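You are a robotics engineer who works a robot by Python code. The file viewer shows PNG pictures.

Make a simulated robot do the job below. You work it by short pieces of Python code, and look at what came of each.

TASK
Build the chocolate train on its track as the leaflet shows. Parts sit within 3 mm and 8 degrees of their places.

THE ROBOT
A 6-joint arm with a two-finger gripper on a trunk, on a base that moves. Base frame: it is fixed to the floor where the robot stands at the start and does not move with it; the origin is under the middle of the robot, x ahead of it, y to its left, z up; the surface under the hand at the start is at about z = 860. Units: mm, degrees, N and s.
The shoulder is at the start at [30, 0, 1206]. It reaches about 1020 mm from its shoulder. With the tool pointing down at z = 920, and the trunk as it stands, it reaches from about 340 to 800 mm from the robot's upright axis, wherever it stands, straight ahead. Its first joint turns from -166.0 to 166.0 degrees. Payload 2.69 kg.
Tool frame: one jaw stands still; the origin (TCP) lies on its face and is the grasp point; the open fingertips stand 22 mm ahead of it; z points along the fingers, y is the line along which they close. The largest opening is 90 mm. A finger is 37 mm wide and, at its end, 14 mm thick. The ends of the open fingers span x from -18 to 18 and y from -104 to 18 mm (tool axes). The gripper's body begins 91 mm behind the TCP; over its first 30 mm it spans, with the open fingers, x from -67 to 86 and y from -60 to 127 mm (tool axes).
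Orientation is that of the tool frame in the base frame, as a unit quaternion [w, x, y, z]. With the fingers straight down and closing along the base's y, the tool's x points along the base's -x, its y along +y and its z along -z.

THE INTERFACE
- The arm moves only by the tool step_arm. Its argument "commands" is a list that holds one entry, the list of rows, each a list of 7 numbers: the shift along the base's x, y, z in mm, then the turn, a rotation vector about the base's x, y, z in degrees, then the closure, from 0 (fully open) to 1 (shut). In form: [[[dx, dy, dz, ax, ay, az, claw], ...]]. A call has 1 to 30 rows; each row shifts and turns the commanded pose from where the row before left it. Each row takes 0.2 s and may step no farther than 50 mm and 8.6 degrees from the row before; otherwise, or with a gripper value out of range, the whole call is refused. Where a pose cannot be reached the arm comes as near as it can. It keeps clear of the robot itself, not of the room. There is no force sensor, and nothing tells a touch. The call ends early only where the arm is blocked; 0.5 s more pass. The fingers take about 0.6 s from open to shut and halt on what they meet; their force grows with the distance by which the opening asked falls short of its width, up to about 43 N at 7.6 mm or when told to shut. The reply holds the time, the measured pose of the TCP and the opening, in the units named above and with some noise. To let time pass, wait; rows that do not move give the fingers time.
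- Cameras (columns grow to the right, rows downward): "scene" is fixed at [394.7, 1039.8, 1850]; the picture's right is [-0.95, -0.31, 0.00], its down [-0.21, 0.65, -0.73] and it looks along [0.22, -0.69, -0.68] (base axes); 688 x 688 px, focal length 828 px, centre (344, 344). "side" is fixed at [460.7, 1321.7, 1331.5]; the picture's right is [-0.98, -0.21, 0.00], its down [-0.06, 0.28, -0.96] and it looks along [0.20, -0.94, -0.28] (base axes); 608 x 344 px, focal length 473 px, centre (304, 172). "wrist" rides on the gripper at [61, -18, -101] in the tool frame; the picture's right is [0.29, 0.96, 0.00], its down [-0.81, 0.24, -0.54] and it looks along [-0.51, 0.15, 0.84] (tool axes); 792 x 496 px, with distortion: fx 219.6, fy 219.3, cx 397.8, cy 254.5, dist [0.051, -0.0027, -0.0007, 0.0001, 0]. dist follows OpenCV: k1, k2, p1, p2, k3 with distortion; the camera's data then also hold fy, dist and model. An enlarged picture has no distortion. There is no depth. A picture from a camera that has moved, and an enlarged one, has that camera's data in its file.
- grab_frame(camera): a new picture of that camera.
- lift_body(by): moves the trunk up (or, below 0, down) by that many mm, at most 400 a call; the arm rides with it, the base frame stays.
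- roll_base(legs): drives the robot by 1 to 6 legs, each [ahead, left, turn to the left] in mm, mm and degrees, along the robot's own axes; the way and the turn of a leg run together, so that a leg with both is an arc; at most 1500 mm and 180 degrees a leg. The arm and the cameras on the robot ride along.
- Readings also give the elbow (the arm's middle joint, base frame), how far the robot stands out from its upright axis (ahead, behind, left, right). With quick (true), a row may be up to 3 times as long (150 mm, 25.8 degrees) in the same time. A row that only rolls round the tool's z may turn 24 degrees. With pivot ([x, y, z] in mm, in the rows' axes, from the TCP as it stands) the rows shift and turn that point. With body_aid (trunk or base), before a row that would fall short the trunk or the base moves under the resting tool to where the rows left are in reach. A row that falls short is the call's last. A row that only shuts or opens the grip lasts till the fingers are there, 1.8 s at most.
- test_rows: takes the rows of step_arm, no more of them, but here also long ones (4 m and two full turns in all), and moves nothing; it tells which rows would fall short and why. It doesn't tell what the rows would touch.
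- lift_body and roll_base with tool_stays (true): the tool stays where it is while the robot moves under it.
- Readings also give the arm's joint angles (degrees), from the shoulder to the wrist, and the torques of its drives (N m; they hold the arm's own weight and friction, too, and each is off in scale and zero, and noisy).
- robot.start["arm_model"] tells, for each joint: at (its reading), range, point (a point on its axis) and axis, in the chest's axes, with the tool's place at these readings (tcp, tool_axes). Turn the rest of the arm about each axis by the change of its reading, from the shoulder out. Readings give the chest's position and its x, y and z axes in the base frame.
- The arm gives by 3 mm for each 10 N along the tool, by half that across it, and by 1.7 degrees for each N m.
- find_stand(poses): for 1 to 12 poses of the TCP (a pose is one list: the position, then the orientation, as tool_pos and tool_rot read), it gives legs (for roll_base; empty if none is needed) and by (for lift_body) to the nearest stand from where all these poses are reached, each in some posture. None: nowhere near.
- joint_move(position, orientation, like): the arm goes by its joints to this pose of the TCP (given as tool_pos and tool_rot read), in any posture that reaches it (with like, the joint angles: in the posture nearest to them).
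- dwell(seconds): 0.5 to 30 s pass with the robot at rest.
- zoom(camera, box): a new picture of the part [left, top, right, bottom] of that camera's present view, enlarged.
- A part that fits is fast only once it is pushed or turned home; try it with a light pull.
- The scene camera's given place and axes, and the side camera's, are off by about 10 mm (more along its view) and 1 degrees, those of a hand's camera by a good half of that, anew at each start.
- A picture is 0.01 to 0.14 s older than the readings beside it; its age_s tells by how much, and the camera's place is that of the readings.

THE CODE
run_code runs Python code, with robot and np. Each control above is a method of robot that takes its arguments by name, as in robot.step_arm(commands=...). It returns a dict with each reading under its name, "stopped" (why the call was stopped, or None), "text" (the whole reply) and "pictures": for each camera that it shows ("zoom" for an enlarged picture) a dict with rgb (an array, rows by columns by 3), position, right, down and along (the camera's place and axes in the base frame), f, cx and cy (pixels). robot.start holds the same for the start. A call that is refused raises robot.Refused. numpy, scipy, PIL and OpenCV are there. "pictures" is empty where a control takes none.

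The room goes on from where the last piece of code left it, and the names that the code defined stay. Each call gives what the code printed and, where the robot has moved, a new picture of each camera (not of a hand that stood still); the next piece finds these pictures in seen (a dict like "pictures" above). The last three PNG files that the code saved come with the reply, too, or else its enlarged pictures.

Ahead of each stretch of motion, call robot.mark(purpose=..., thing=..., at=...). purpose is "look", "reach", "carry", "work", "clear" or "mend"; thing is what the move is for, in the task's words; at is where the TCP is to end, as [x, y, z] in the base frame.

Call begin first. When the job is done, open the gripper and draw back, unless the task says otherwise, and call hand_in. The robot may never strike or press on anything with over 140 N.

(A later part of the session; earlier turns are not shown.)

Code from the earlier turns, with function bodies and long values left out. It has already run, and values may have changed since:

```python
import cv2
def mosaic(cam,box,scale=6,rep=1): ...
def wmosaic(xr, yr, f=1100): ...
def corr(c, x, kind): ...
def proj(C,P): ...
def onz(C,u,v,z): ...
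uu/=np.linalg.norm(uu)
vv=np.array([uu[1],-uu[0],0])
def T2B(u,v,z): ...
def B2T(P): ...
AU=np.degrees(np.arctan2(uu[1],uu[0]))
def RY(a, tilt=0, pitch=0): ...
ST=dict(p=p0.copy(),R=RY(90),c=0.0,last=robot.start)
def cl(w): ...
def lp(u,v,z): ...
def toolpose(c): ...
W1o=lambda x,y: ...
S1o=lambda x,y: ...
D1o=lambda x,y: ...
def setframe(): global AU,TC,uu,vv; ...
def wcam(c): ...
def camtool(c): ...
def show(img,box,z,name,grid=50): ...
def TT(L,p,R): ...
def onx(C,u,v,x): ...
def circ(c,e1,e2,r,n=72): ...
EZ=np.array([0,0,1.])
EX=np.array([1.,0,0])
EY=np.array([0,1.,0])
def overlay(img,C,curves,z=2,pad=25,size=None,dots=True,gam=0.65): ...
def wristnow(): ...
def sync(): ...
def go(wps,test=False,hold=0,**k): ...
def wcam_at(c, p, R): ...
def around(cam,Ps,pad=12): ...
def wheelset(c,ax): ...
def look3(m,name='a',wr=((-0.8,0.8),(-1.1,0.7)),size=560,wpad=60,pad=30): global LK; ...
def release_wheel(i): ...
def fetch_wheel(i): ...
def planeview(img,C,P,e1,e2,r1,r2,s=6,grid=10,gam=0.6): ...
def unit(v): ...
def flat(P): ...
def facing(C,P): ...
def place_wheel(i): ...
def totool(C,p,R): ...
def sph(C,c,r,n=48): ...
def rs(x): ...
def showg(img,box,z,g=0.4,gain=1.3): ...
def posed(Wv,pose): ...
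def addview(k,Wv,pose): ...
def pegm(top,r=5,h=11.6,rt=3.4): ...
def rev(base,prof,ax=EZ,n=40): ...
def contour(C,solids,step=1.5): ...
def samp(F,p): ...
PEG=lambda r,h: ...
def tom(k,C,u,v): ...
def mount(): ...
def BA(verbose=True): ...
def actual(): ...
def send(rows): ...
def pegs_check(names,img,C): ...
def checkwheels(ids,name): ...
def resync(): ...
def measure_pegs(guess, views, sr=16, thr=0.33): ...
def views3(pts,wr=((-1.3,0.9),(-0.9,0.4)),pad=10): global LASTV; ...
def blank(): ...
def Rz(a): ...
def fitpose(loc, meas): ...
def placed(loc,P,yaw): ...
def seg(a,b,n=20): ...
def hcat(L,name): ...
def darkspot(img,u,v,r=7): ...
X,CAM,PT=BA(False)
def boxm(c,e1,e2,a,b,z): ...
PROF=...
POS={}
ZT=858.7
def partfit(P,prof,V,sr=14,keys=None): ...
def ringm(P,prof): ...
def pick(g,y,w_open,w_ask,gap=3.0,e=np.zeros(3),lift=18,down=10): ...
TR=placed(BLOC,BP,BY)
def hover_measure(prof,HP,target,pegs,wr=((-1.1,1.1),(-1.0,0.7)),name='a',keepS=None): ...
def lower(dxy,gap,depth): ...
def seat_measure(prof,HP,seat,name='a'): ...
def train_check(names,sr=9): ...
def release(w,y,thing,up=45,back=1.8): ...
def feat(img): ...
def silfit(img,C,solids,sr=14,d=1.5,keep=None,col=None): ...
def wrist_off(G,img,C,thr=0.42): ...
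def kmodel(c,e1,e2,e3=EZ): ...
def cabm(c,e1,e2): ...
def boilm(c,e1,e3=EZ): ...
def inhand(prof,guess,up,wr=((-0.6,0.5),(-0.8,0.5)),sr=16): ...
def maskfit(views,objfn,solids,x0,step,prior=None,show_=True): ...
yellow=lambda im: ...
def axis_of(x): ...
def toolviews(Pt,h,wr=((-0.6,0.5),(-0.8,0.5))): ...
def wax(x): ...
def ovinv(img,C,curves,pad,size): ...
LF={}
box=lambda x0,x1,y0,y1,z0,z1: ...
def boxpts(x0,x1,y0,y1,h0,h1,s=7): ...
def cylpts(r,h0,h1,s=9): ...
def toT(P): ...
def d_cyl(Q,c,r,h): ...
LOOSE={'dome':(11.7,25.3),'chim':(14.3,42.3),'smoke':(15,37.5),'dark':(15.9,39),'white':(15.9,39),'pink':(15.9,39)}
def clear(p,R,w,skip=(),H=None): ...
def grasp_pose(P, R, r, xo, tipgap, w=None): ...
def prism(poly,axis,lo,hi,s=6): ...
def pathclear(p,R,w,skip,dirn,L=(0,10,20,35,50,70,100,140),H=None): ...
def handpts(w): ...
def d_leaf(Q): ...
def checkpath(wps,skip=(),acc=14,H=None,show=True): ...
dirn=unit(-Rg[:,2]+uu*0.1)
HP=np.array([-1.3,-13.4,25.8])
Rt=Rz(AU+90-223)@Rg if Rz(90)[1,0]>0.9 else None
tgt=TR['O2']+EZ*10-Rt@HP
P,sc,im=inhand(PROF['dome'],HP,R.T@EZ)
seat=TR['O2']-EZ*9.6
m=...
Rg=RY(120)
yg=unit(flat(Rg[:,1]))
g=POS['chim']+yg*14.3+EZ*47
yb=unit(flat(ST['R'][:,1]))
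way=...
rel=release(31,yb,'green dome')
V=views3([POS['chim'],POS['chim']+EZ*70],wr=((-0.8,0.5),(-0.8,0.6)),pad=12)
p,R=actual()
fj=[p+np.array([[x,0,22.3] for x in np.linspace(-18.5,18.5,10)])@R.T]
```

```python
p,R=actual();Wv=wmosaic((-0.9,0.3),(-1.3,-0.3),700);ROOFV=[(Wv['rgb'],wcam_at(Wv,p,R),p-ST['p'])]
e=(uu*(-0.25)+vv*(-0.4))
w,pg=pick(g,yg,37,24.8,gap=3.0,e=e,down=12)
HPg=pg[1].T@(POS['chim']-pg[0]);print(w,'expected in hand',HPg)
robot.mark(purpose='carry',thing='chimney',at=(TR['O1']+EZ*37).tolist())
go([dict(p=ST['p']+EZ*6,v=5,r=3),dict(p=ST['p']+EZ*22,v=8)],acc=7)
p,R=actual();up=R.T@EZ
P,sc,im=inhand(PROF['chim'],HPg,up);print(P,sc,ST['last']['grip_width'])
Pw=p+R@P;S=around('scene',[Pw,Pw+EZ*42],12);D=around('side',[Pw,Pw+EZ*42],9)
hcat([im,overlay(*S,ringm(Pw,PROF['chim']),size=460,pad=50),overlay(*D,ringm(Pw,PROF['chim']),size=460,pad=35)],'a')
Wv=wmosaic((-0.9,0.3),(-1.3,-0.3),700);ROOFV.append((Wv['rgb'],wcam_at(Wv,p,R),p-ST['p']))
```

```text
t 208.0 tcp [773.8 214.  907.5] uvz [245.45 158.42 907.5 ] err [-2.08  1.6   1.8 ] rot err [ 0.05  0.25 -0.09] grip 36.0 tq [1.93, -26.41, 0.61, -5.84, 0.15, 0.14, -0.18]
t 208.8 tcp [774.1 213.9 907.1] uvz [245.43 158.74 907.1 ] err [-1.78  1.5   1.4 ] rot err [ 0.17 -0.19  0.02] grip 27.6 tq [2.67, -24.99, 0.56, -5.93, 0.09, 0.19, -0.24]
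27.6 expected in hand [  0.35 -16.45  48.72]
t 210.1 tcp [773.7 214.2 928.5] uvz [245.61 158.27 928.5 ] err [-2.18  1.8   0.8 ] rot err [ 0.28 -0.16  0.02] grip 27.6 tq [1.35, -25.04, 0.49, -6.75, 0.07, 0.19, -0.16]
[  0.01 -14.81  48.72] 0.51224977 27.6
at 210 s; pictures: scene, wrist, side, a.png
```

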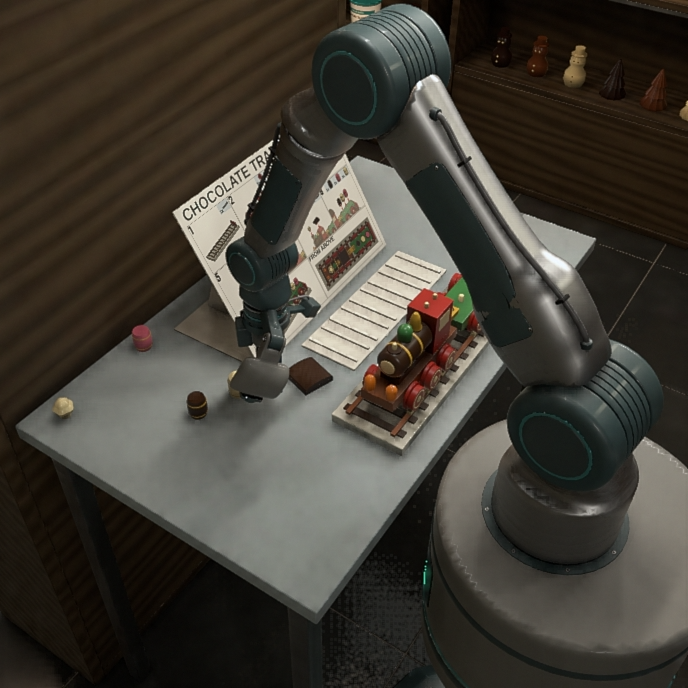

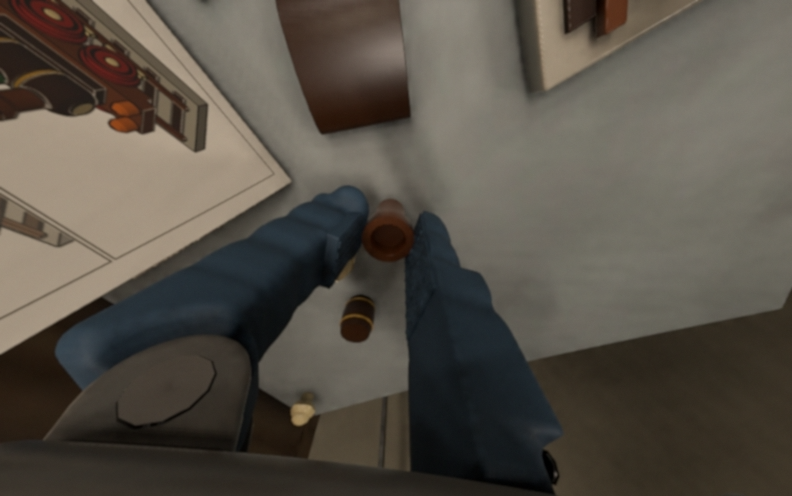

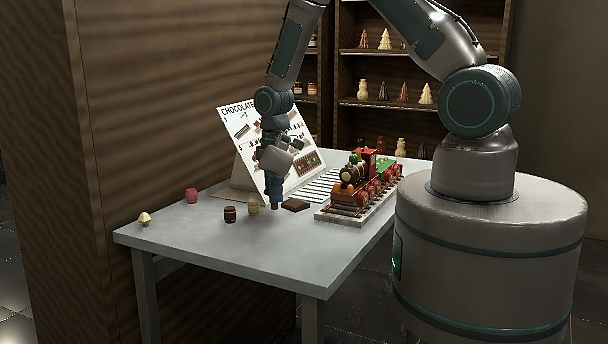

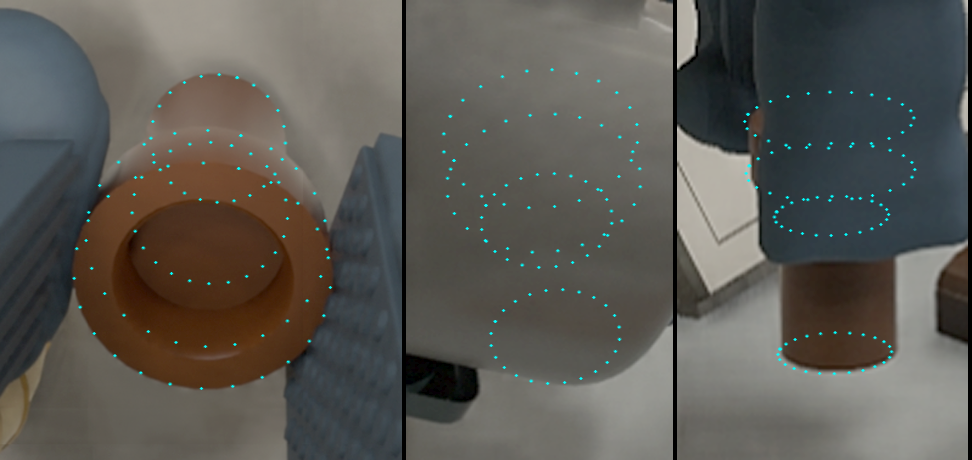

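```python
HP=np.array([0.0,-14.8,48.3])
def occl(p,R,P,w,cam):
    H=handpts(w);c=CAM[cam]['p'];d=unit(c-P);out={}
    for k,A in H.items():
        Q=p+A@R.T-P;s=Q@d;m=s>0
        if m.any(): out[k]=round(float(np.linalg.norm(Q[m]-s[m,None]*d,axis=1).min()),1)
    return out
for a in (130,140,150,160):
    R=RY(a);pt=TR['O1']+EZ*10-R@HP;print(a,occl(pt,R,TR['O1']+EZ*8,28,'S'))
Rt=RY(150);tgt=TR['O1']+EZ*10-Rt@HP
way=[dict(p=ST['p']+EZ*110-vv*10,R=RY(128),v=28,r=60),dict(p=tgt+EZ*30+vv*25+uu*14,R=RY(147),v=30,r=22),dict(p=tgt+EZ*14,R=Rt,v=14,r=7),dict(p=tgt,v=8)]
checkpath(way,('chim',),acc=8,H=handpts(28))
go(way,acc=8)
p,R=actual();P,sc,im=inhand(PROF['chim'],HP,R.T@EZ);print(P,sc)
Pw,Pa,Pf=hover_measure(PROF['chim'],HP,TR['O1'],['C1','C2'])
```

```text
130 {'fix': 1.4, 'mov': 34.5, 'body': 67.6, 'dummy': 10.2, 'cam': 120.1}
140 {'fix': 0.1, 'mov': 33.7, 'body': 67.9, 'dummy': 29.3, 'cam': 123.8}
150 {'fix': 3.0, 'mov': 32.6, 'body': 65.6, 'dummy': 43.8, 'cam': 127.0}
160 {'fix': 5.2, 'mov': 30.7, 'body': 65.0, 'dummy': 60.4, 'cam': 129.9}
16 rows {'fix': (40.5, 'white', 0), 'mov': (19.0, 'white', 0), 'body': (88.2, 'leaf', 0), 'dummy': (153.9, 'dark', 0), 'cam': (144.0, 'leaf', 0)}
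every row is in reach
t 213.6 tcp [ 578.9  162.8 1064.4] uvz [ 144.45  -15.95 1064.4 ] err [-2.62  1.14  0.9 ] rot err [-0.04 -0.16 -0.41] grip 27.6 tq [1.55, -16.39, 0.73, -7.53, 0.04, 0.25, -0.16]
[  0.32 -14.7   48.3 ] 0.6440855
S [2.6 0.8] 0.41; D [0.8 1.2] 0.59; 
part-target: reading [-0.31 -2.19 10.45] wrist [-0.31 -2.19 10.45] fixed [-1.09 -2.39  9.74]
at 214 s; pictures: scene, wrist, side, a.png
```

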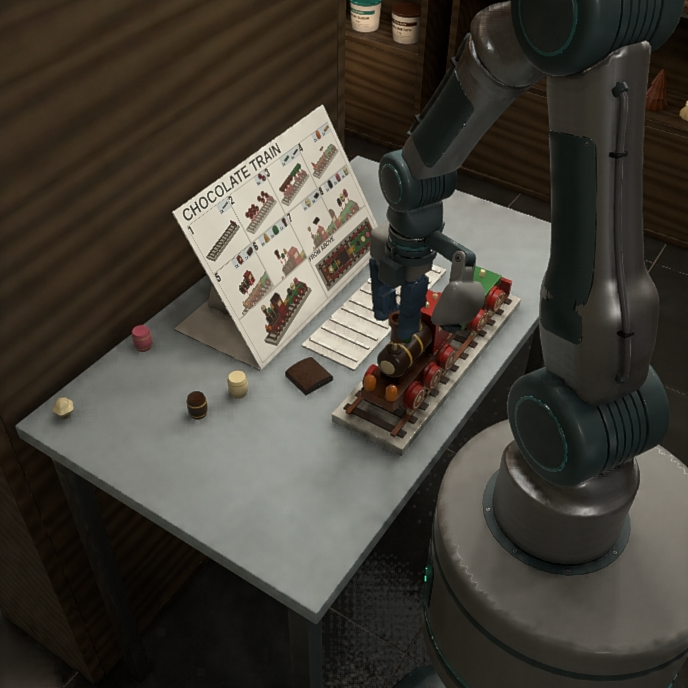

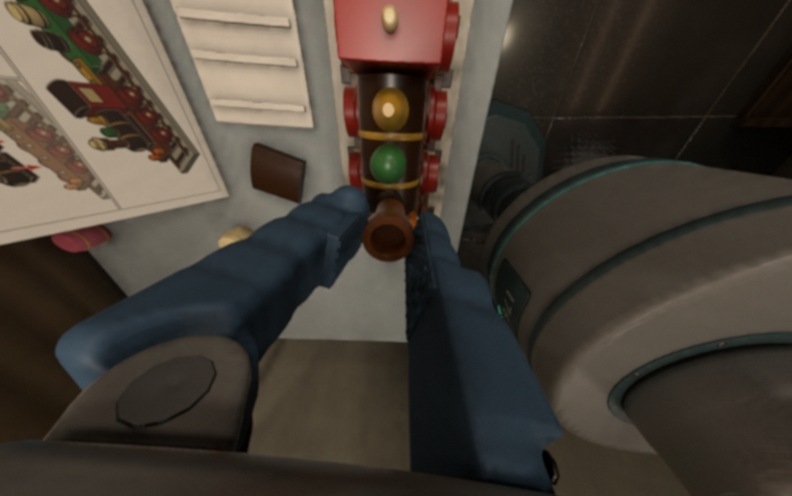

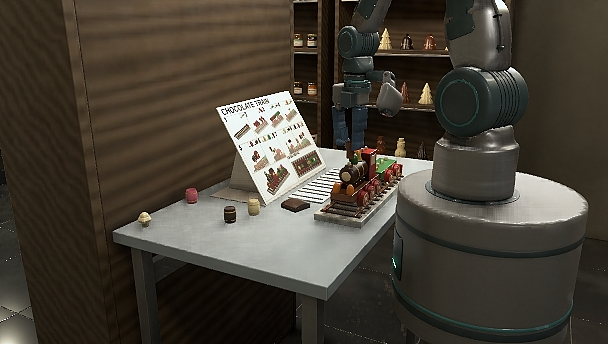

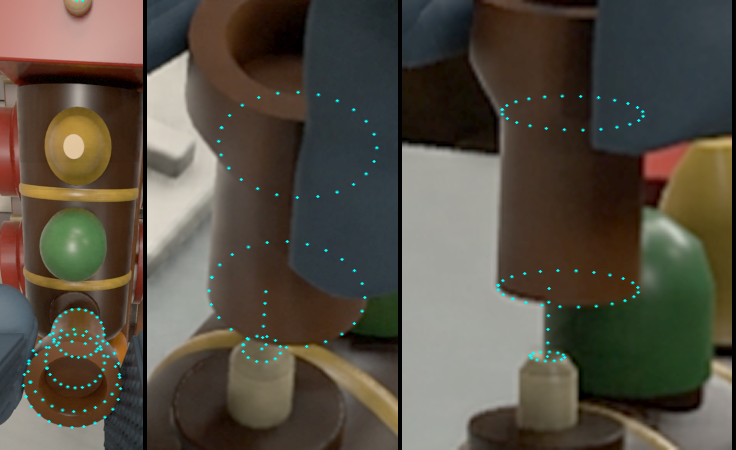

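```python
p,R=actual();Wv=wmosaic((-1.0,0.0),(-0.9,0.0),900);ROOFV.append((Wv['rgb'],wcam_at(Wv,p,R),p-ST['p']))
seat=TR['O1']-EZ*9.6
lower(uu*0.7+vv*1.9,9.9,9.6)
Pf=seat_measure(PROF['chim'],HP,seat)
```

```text
t 214.9 tcp [ 582.5  163.8 1045.5] uvz [ 146.36  -12.74 1045.5 ] err [-1.04  1.97  1.5 ] rot err [-0.04 -0.16 -0.41] grip 27.6 tq [1.36, -16.92, 0.4, -6.91, 0.07, 0.07, -0.13]
[2.4 1.8] 0.38; [2.  1.4] 0.58; part-seat: reading [1.44 0.32 2.04] fixed [ 1.08 -0.33  1.44]
at 215 s; pictures: scene, wrist, side, a.png
```

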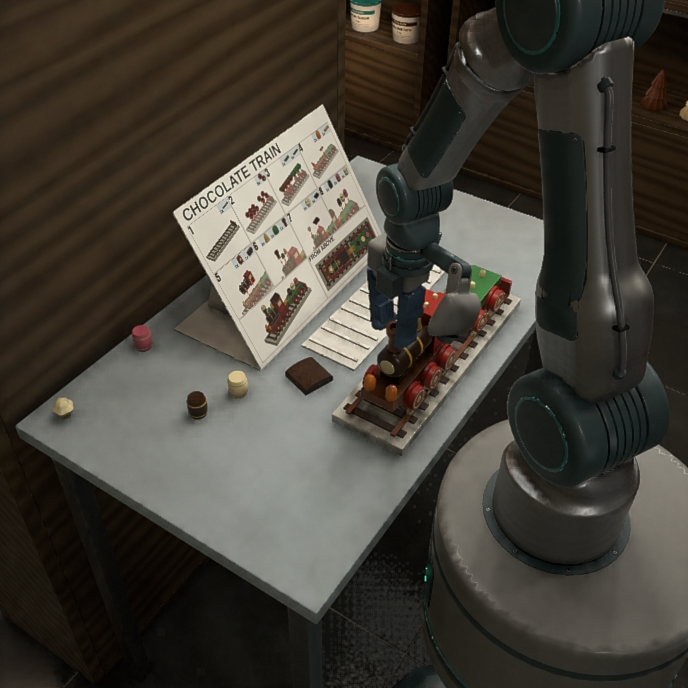

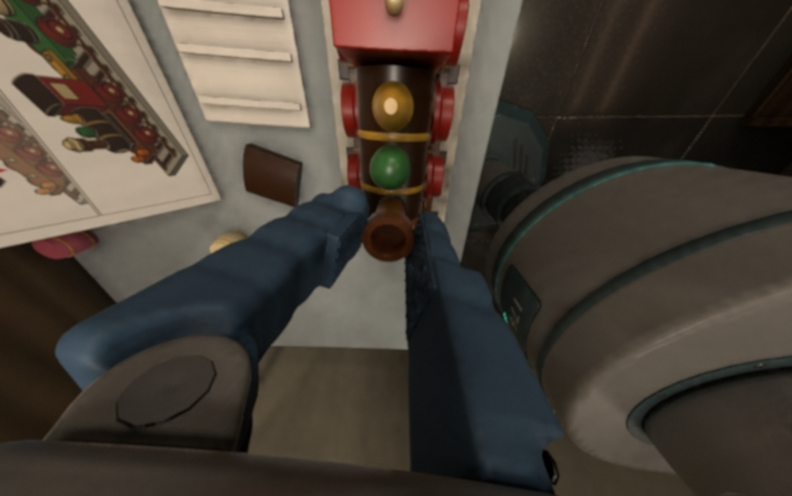

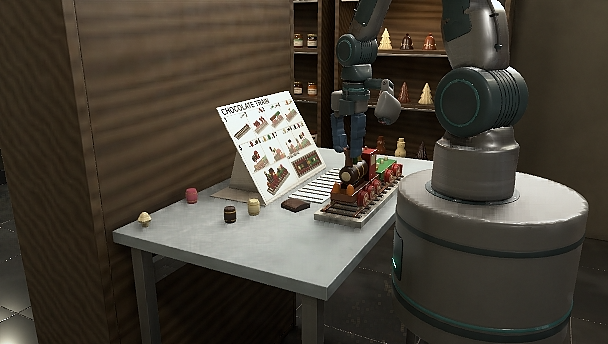

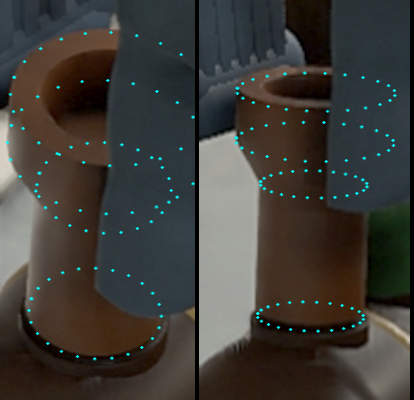

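```python
e_up=unit(LF['top']-LF['bot']);e_r=unit(-uu-( -uu@e_up)*e_up)
Pl=LF['bot']
S=around('scene',[Pl+e_r*a+e_up*b for a in(0,430) for b in (0,300)],3)
big=planeview(*S,Pl,e_r,e_up,(0,430),(0,300),s=4.2,grid=20,gam=0.9)
hcat([big],'a')
Ss=around('scene',[POS['smoke'],POS['smoke']+EZ*38],12);Ds=around('side',[POS['smoke'],POS['smoke']+EZ*38],9)
hcat([overlay(*Ss,[circ(POS['smoke'],EX,EY,8.5,8),circ(POS['smoke']+EZ*37.5,EX,EY,1,3)],size=600,pad=50,gam=0.9),overlay(*Ds,[circ(POS['smoke'],EX,EY,8.5,8),circ(POS['smoke']+EZ*37.5,EX,EY,1,3)],size=600,pad=35,gam=0.9)],'b')
```

```text
at 215 s; pictures: a.png, b.png
```

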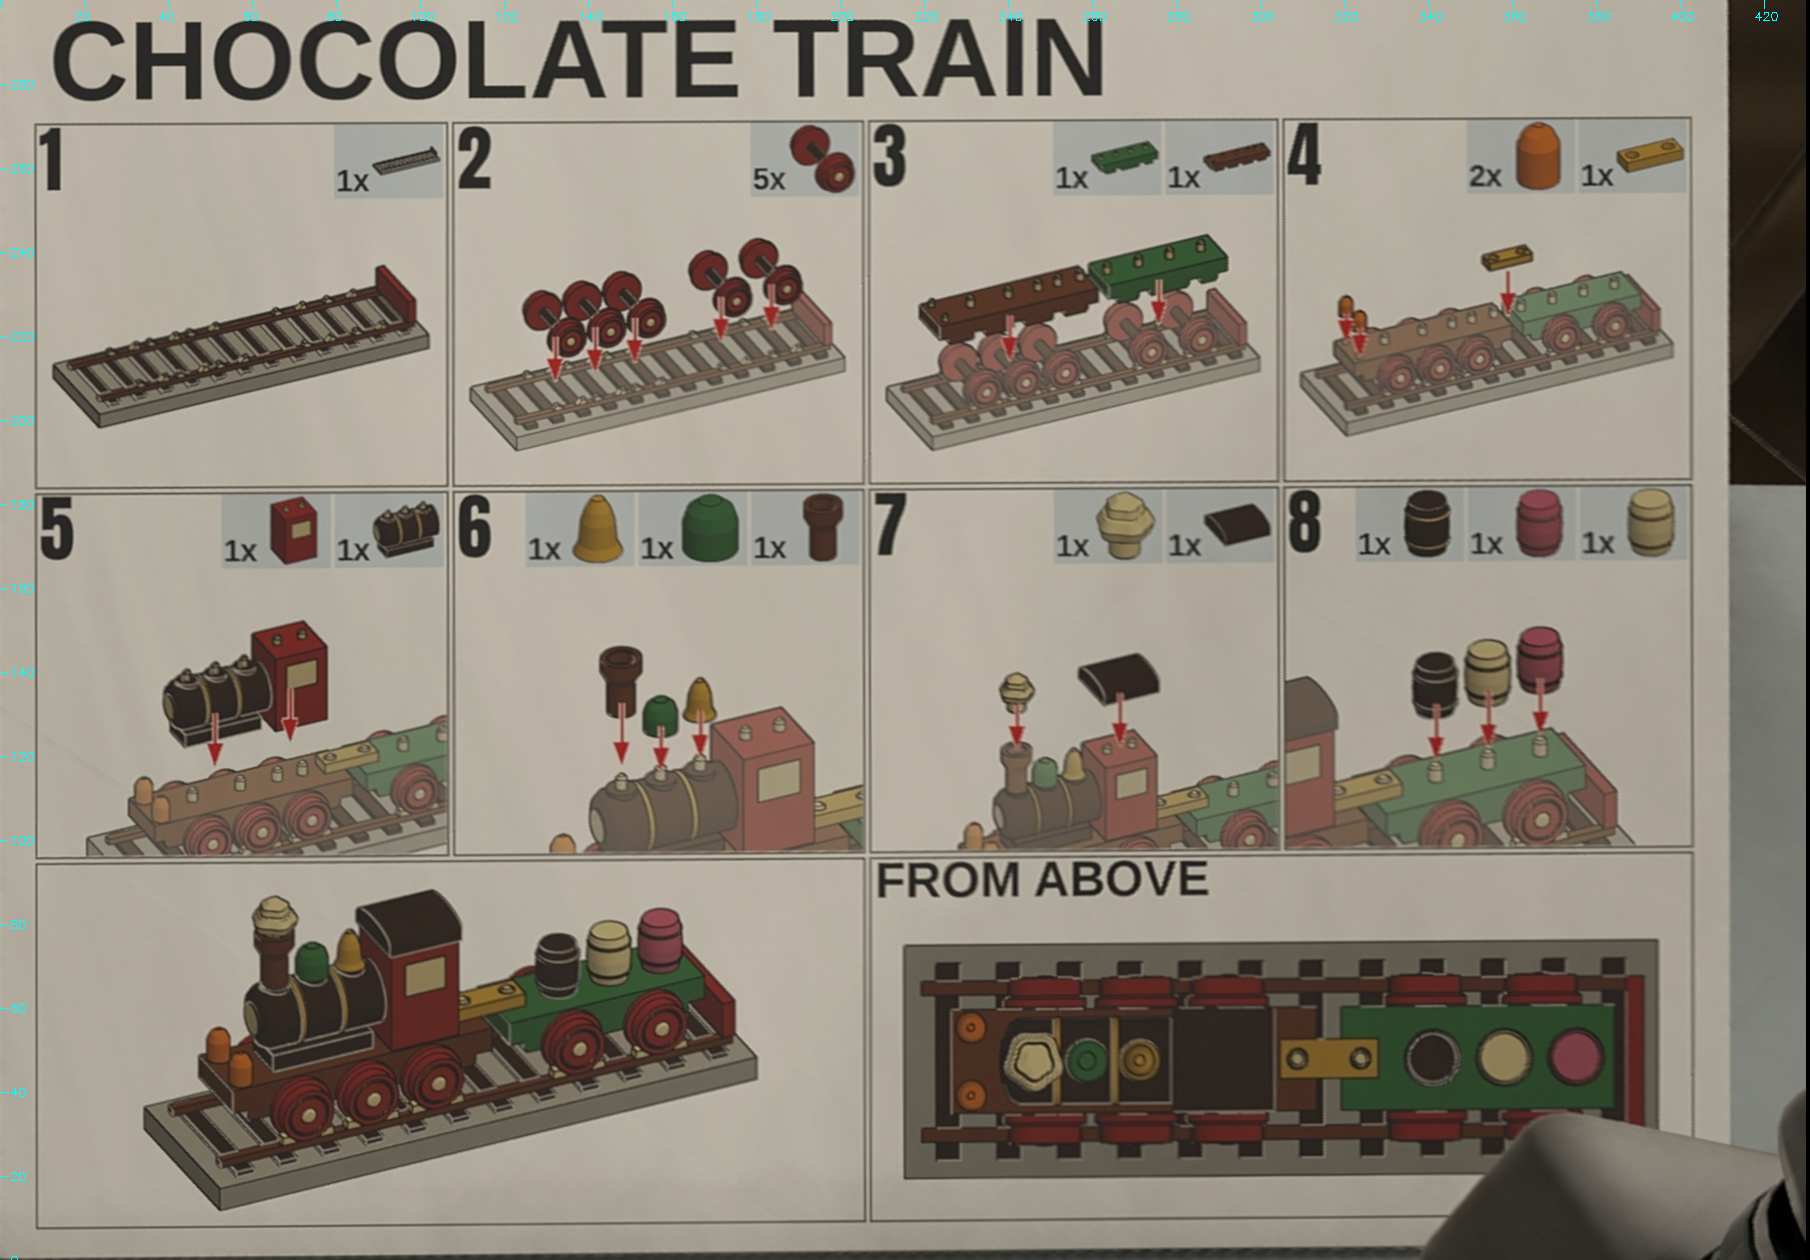

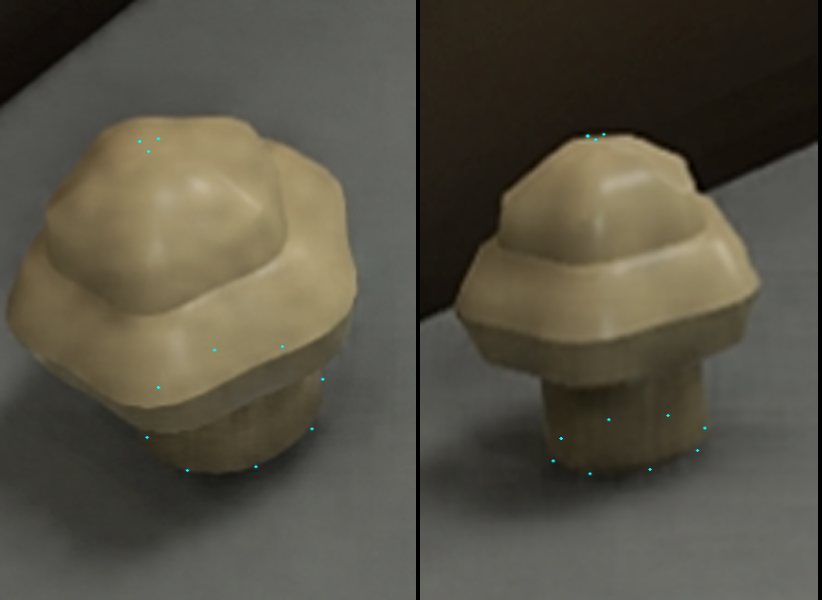

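```python
ms=[circ(POS['smoke'],EX,EY,8.5,8),circ(POS['smoke']+EZ*37.5,EX,EY,1,3)]
fS=ovinv(*Ss,ms,50,600);fD=ovinv(*Ds,ms,35,600)
qS=[fS(*q) for q in [(8,312),(14,335),(35,351),(70,370),(100,392),(130,406),(160,405),(200,388),(240,365),(290,346),(330,328),(352,308),(357,285),(348,245),(345,200),(335,176),(310,155),(280,141)]]
qD=[fD(x-420,y) for x,y in [(456,306),(466,320),(490,326),(525,332),(560,340),(595,341),(630,335),(670,322),(710,312),(745,300),(760,285)]]
def lobe(c,h,r0,eps,ph,n=200):
    t=np.linspace(0,2*np.pi,n);r=r0*(1+eps*np.cos(5*(t-np.radians(ph))));return c+EZ*h+r[:,None]*np.c_[np.cos(t),np.sin(t),0*t]
from scipy.optimize import least_squares
def res_(x):
    c=POS['smoke']+uu*x[0]+vv*x[1];L=lobe(c,*x[2:6],n=1500);o=[]
    for (img,C),qq in((Ss,qS),(Ds,qD)):
        P=proj(C,L);o+=[np.linalg.norm(P-q,axis=1).min() for q in np.array(qq)]
    return np.r_[o,x[0]*0.3]
best=min((least_squares(res_,[0,0,17,16,0.06,ph],diff_step=None,x_scale=[1,1,1,1,0.02,5],method='trf',jac='3-point') for ph in range(0,72,12)),key=lambda r:r.cost)
SM=best.x;print(SM,np.sqrt(2*best.cost/29))
c=POS['smoke']+uu*SM[0]+vv*SM[1];L=[lobe(c,*SM[2:6],n=60),circ(c,EX,EY,8.8,24)]
top=planeview(*S,Pl+e_r*246+e_up*47,e_r,e_up,(-14,14),(-14,14),s=18,grid=5,gam=0.9)
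ico=planeview(*S,Pl+e_r*268+e_up*174.5,e_r,e_up,(-11,11),(-11,11),s=22.9,grid=5,gam=0.9)
hcat([overlay(*Ss,L,size=504,pad=40,gam=0.9),overlay(*Ds,L,size=504,pad=35,gam=0.9)],'a');hcat([top,ico],'b')
```

```text
[-0.02  0.36 19.51 16.16 -0.07  2.73] 1.1050475441493302
at 215 s; pictures: a.png, b.png
```

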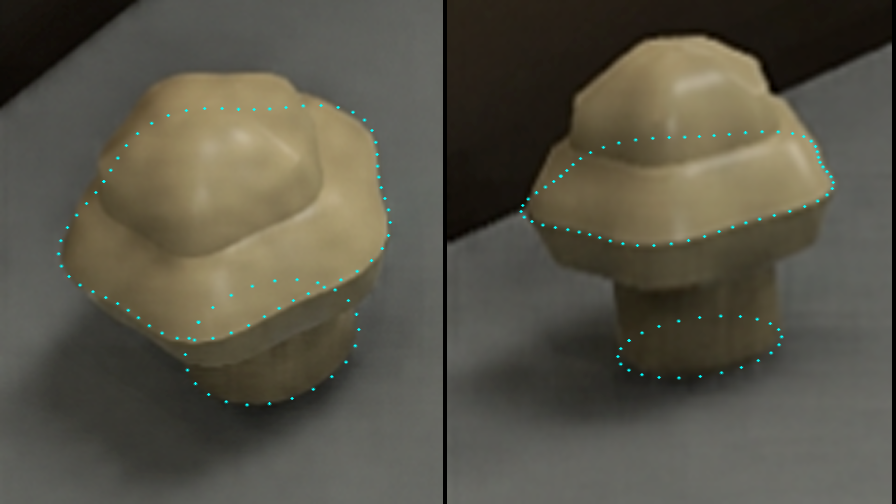

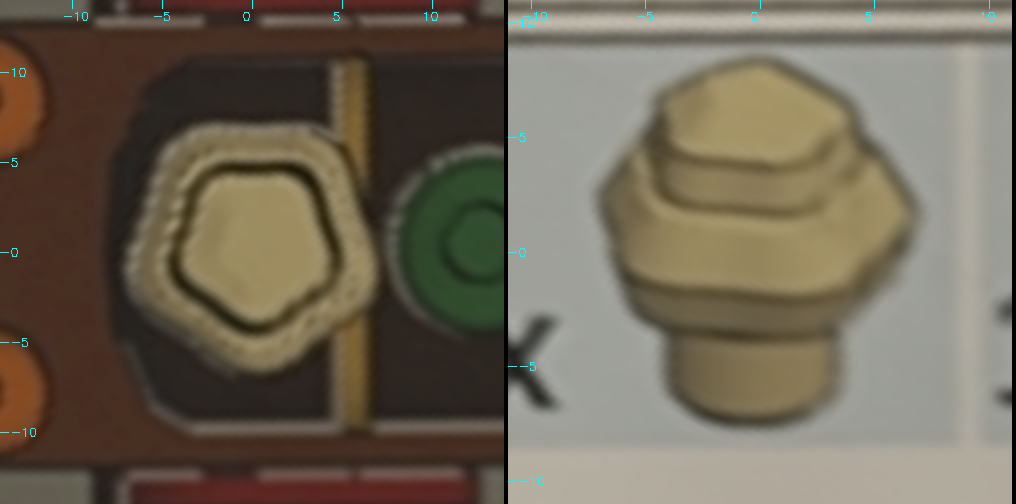

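```python
LOOSE.pop('chim');POS['smoke']=POS['smoke']+uu*SM[0]+vv*SM[1]
Rg=RY(110.7);yg=unit(flat(Rg[:,1]));g=POS['smoke']+yg*17.3+EZ*29.3
print(clear(g+yg*3,Rg,41,('smoke',)))
yb=unit(flat(ST['R'][:,1]))
way=[dict(p=g+yg*3.4+EZ*135-vv*95-uu*65,R=RY(116),c=cl(40),r=80),dict(p=g+yg*3.4+EZ*66,R=Rg,c=cl(41),r=30),dict(p=g+yg*3.4+EZ*30,v=24)]
P0=ST['p'];rel=[dict(p=P0+EZ*2+yb*1.8,v=3,r=1),dict(p=P0+yb*1.8+EZ*26,v=16,r=0),dict(p=P0+yb*1.8+EZ*40,r=13)]
checkpath(rel+way+[dict(p=g)],('smoke',),H=handpts(41))
```

```text
{'fix': (59.2, 'wall'), 'mov': (17.8, 'wall'), 'body': (17.3, 'wall'), 'dummy': (66.3, 'wall'), 'cam': (84.3, 'wall')}
20 rows {'fix': (57.5, 'wall', 19), 'mov': (16.0, 'wall', 19), 'body': (15.5, 'wall', 19), 'dummy': (64.5, 'wall', 19), 'cam': (82.5, 'wall', 19)}
every row is in reach
at 215 s; pictures: scene, wrist, side
```

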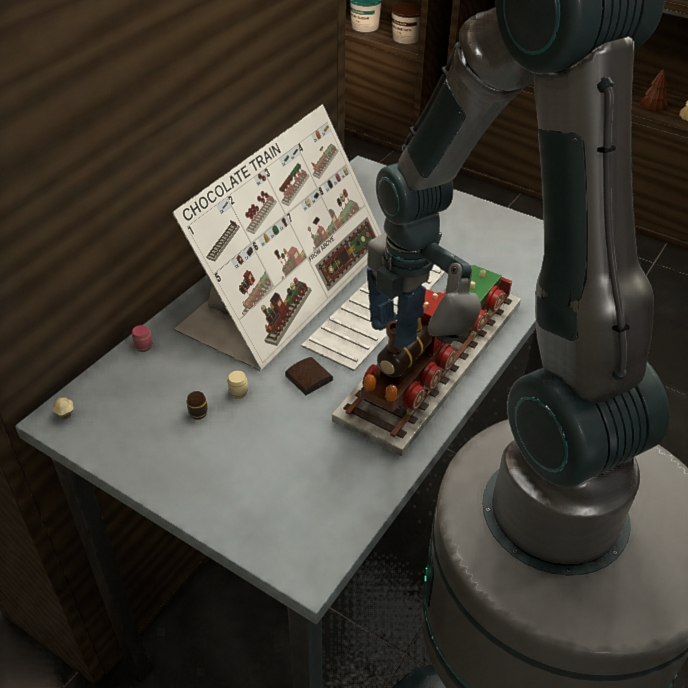

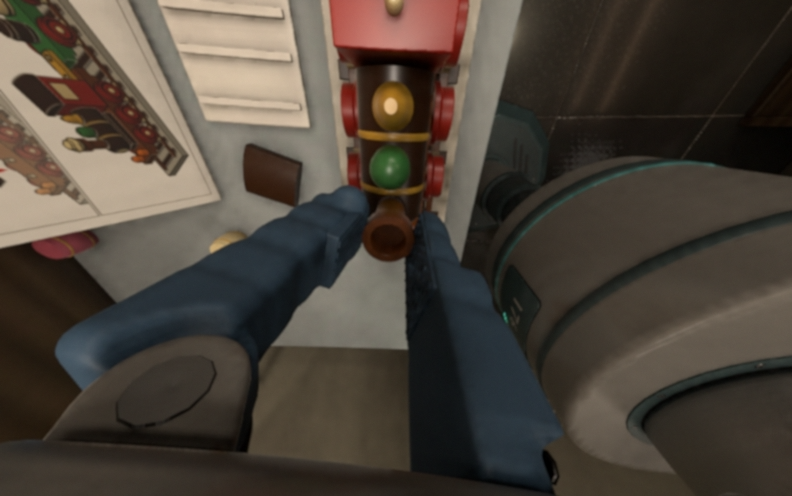

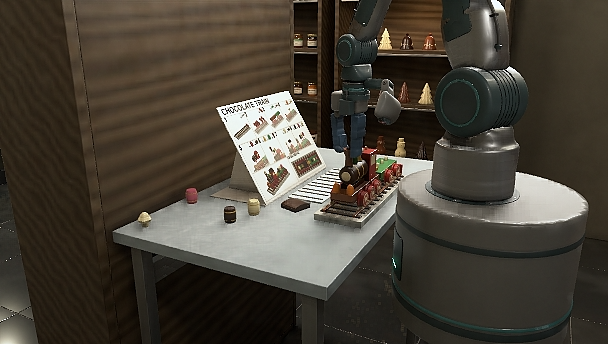

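```python
Sx=around('scene',[T2B(470,490,ZT),T2B(380,490,ZT)],10);pv=planeview(*Sx,T2B(0,0,ZT),uu,vv,(380,480),(455,520),s=5,grid=10,gam=0.7)
prof_=pv[:,150:400].mean((1,2));vs=520-np.arange(len(prof_))/5;edge=vs[np.argmax(np.gradient(cv2.GaussianBlur(prof_[:,None],(0,0),2)[:,0])[25:-25])+25];print('table edge v',edge)
assert edge>480
send([[0,0,-1.3,0,0,0,ST['c']]])
rel=release(36,yb,'chimney',up=40)
robot.mark(purpose='reach',thing='smoke puff',at=g.tolist())
go(rel+way)
V=views3([POS['smoke'],POS['smoke']+EZ*70],wr=((-0.6,0.5),(-0.7,0.5)),pad=12)
p,R=actual();fj=[p+np.array([[x,0,22.3] for x in np.linspace(-18.5,18.5,10)])@R.T]
L=[lobe(POS['smoke'],*SM[2:6],n=60),circ(POS['smoke'],EX,EY,8.8,24)]
hcat([overlay(*V[k],L+fj,size=560,pad=50) for k in 'WSD'],'a')
print('arm err',(p-ST['p'])@np.c_[uu,vv,EZ])
```

```text
table edge v 474.8
Traceback (most recent call last):
  File "code103", line 3, in <module>
    assert edge>480
           ^^^^^^^^
AssertionError
at 215 s; pictures: 1460_zoom.png
```

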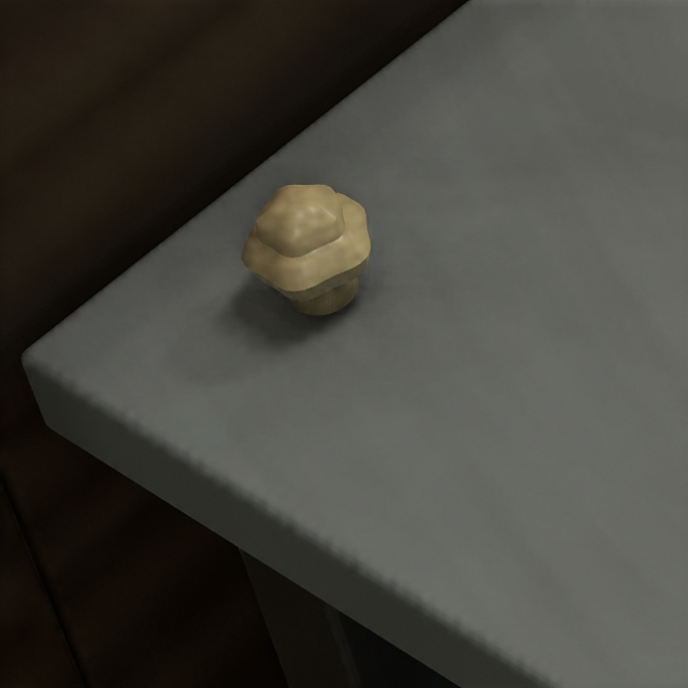

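```python
Sx=around('scene',[T2B(530,520,ZT),T2B(150,520,ZT),T2B(530,400,ZT),T2B(150,400,ZT)],6);Dx=around('side',[T2B(530,520,ZT),T2B(150,520,ZT),T2B(530,400,ZT),T2B(150,400,ZT)],6)
a=planeview(*Sx,T2B(0,0,ZT),uu,vv,(150,530),(400,520),s=4,grid=20,gam=0.5);b=planeview(*Dx,T2B(0,0,ZT),uu,vv,(150,530),(400,520),s=4,grid=20,gam=0.5)
hcat([np.vstack([a,b])],'a')
Sf=mosaic('scene',[0,0,400,688],2);Df=mosaic('side',[0,0,320,344],3)
SW=(Sf['rgb'],corr(Sf,X[:6],0));DW=(Df['rgb'],corr(Df,X[6:12],0))
g_=lambda im:(255*(im/255.)**0.45).astype(np.uint8)
print(SW[0].shape,DW[0].shape)
hcat([g_(SW[0]),g_(DW[0])],'b')
```

```text
(1376, 800, 3) (1032, 960, 3)
at 215 s; pictures: a.png, b.png
```

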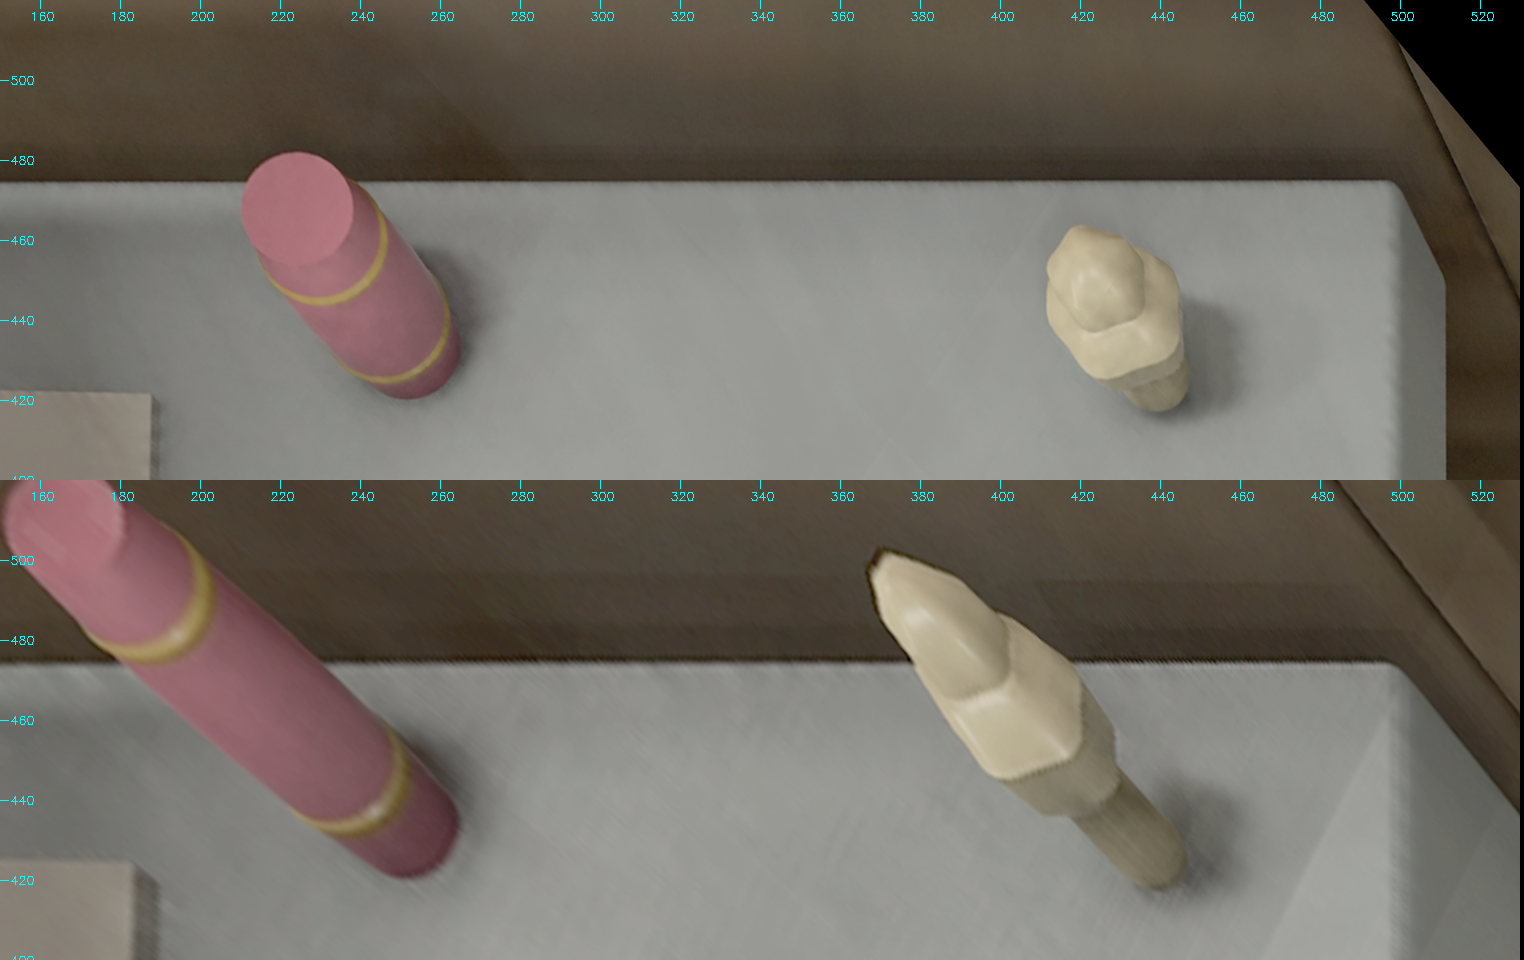

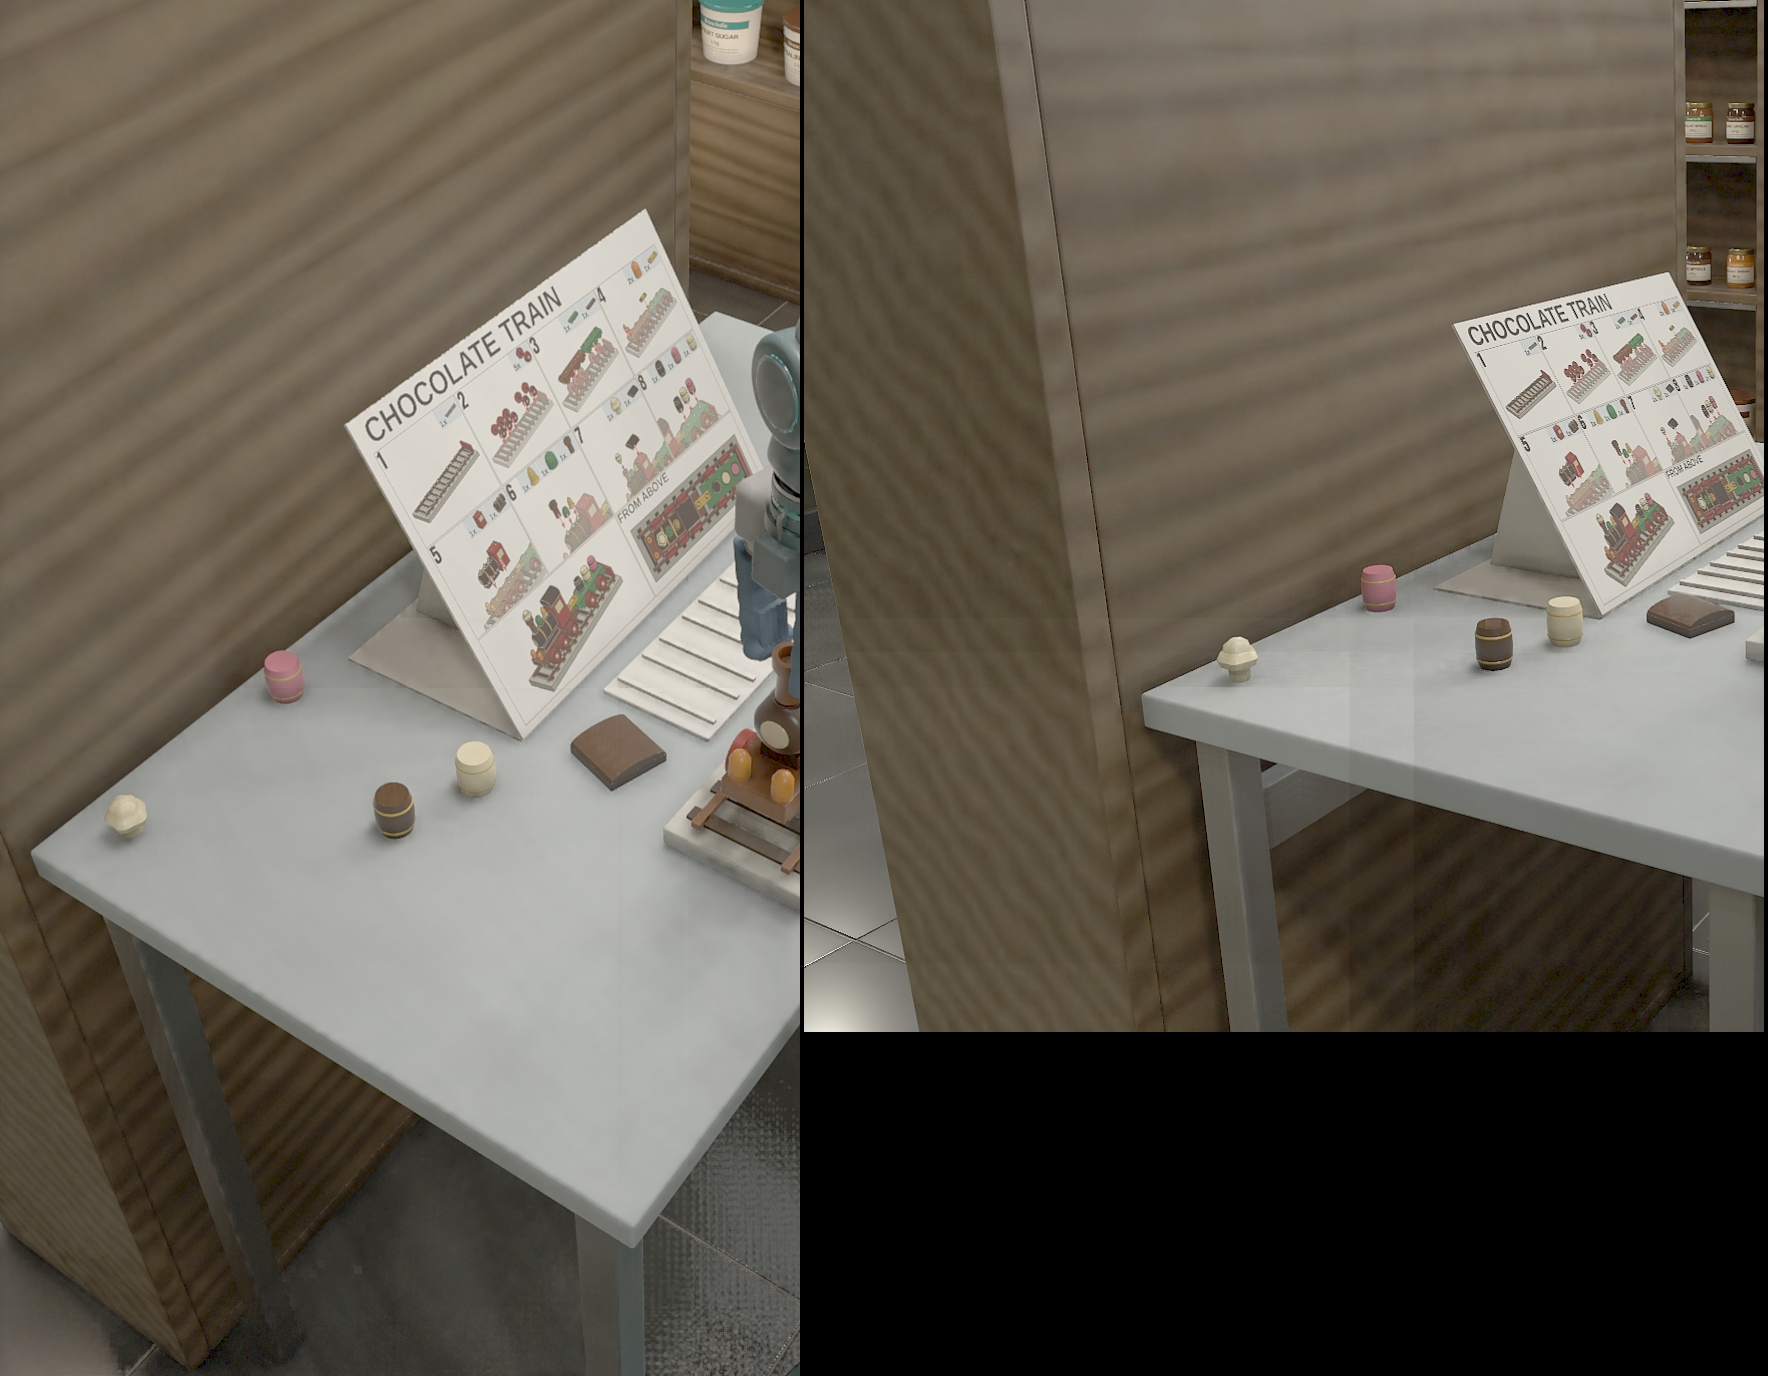

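```python
f1=B2T(onz(SW[1],207,1347,0));f2=B2T(onz(SW[1],400,1128,0));f3=B2T(onz(DW[1],1686-804,978,0));print(f1,f2,f3)
assert min(f1[1],f2[1])>478
send([[0,0,-1.3,0,0,0,ST['c']]])
rel=release(36,yb,'chimney',up=40)
robot.mark(purpose='reach',thing='smoke puff',at=g.tolist())
go(rel+way)
V=views3([POS['smoke'],POS['smoke']+EZ*70],wr=((-0.6,0.5),(-0.7,0.5)),pad=12)
p,R=actual();fj=[p+np.array([[x,0,22.3] for x in np.linspace(-18.5,18.5,10)])@R.T]
L=[lobe(POS['smoke'],*SM[2:6],n=60),circ(POS['smoke'],EX,EY,8.8,24)]
hcat([overlay(*V[k],L+fj,size=560,pad=50) for k in 'WSD'],'a')
print('arm err',(p-ST['p'])@np.c_[uu,vv,EZ])
```

```text
[508.67 495.8    0.  ] [167.9  499.72   0.  ] [-445.36  490.33    0.  ]
t 215.4 tcp [ 581.2  163.  1044.3] uvz [ 145.25  -13.79 1044.3 ] err [-2.34  1.17  1.6 ] rot err [-0.04 -0.16 -0.41] grip 27.6 tq [1.48, -16.86, 0.43, -6.79, 0.04, 0.05, -0.14]
t 216.4 tcp [ 583.6  161.8 1044.5] uvz [ 144.73  -11.15 1044.5 ] err [ 0.06 -0.03  1.8 ] rot err [-0.    0.   -0.25] grip 35.6 tq [1.59, -16.88, 0.76, -6.89, 0.13, 0.13, -0.2]
t 220.8 tcp [1074.4  349.7  919.7] uvz [455.93 412.34 919.7 ] err [-1.08  0.76  1.7 ] rot err [-0.06  0.34 -0.19] grip 40.7 tq [1.94, -36.21, 0.6, -10.6, 0.16, 0.03, -0.25]
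arm err [ 0.37 -1.62  1.86]
at 221 s; pictures: scene, wrist, side, a.png
```

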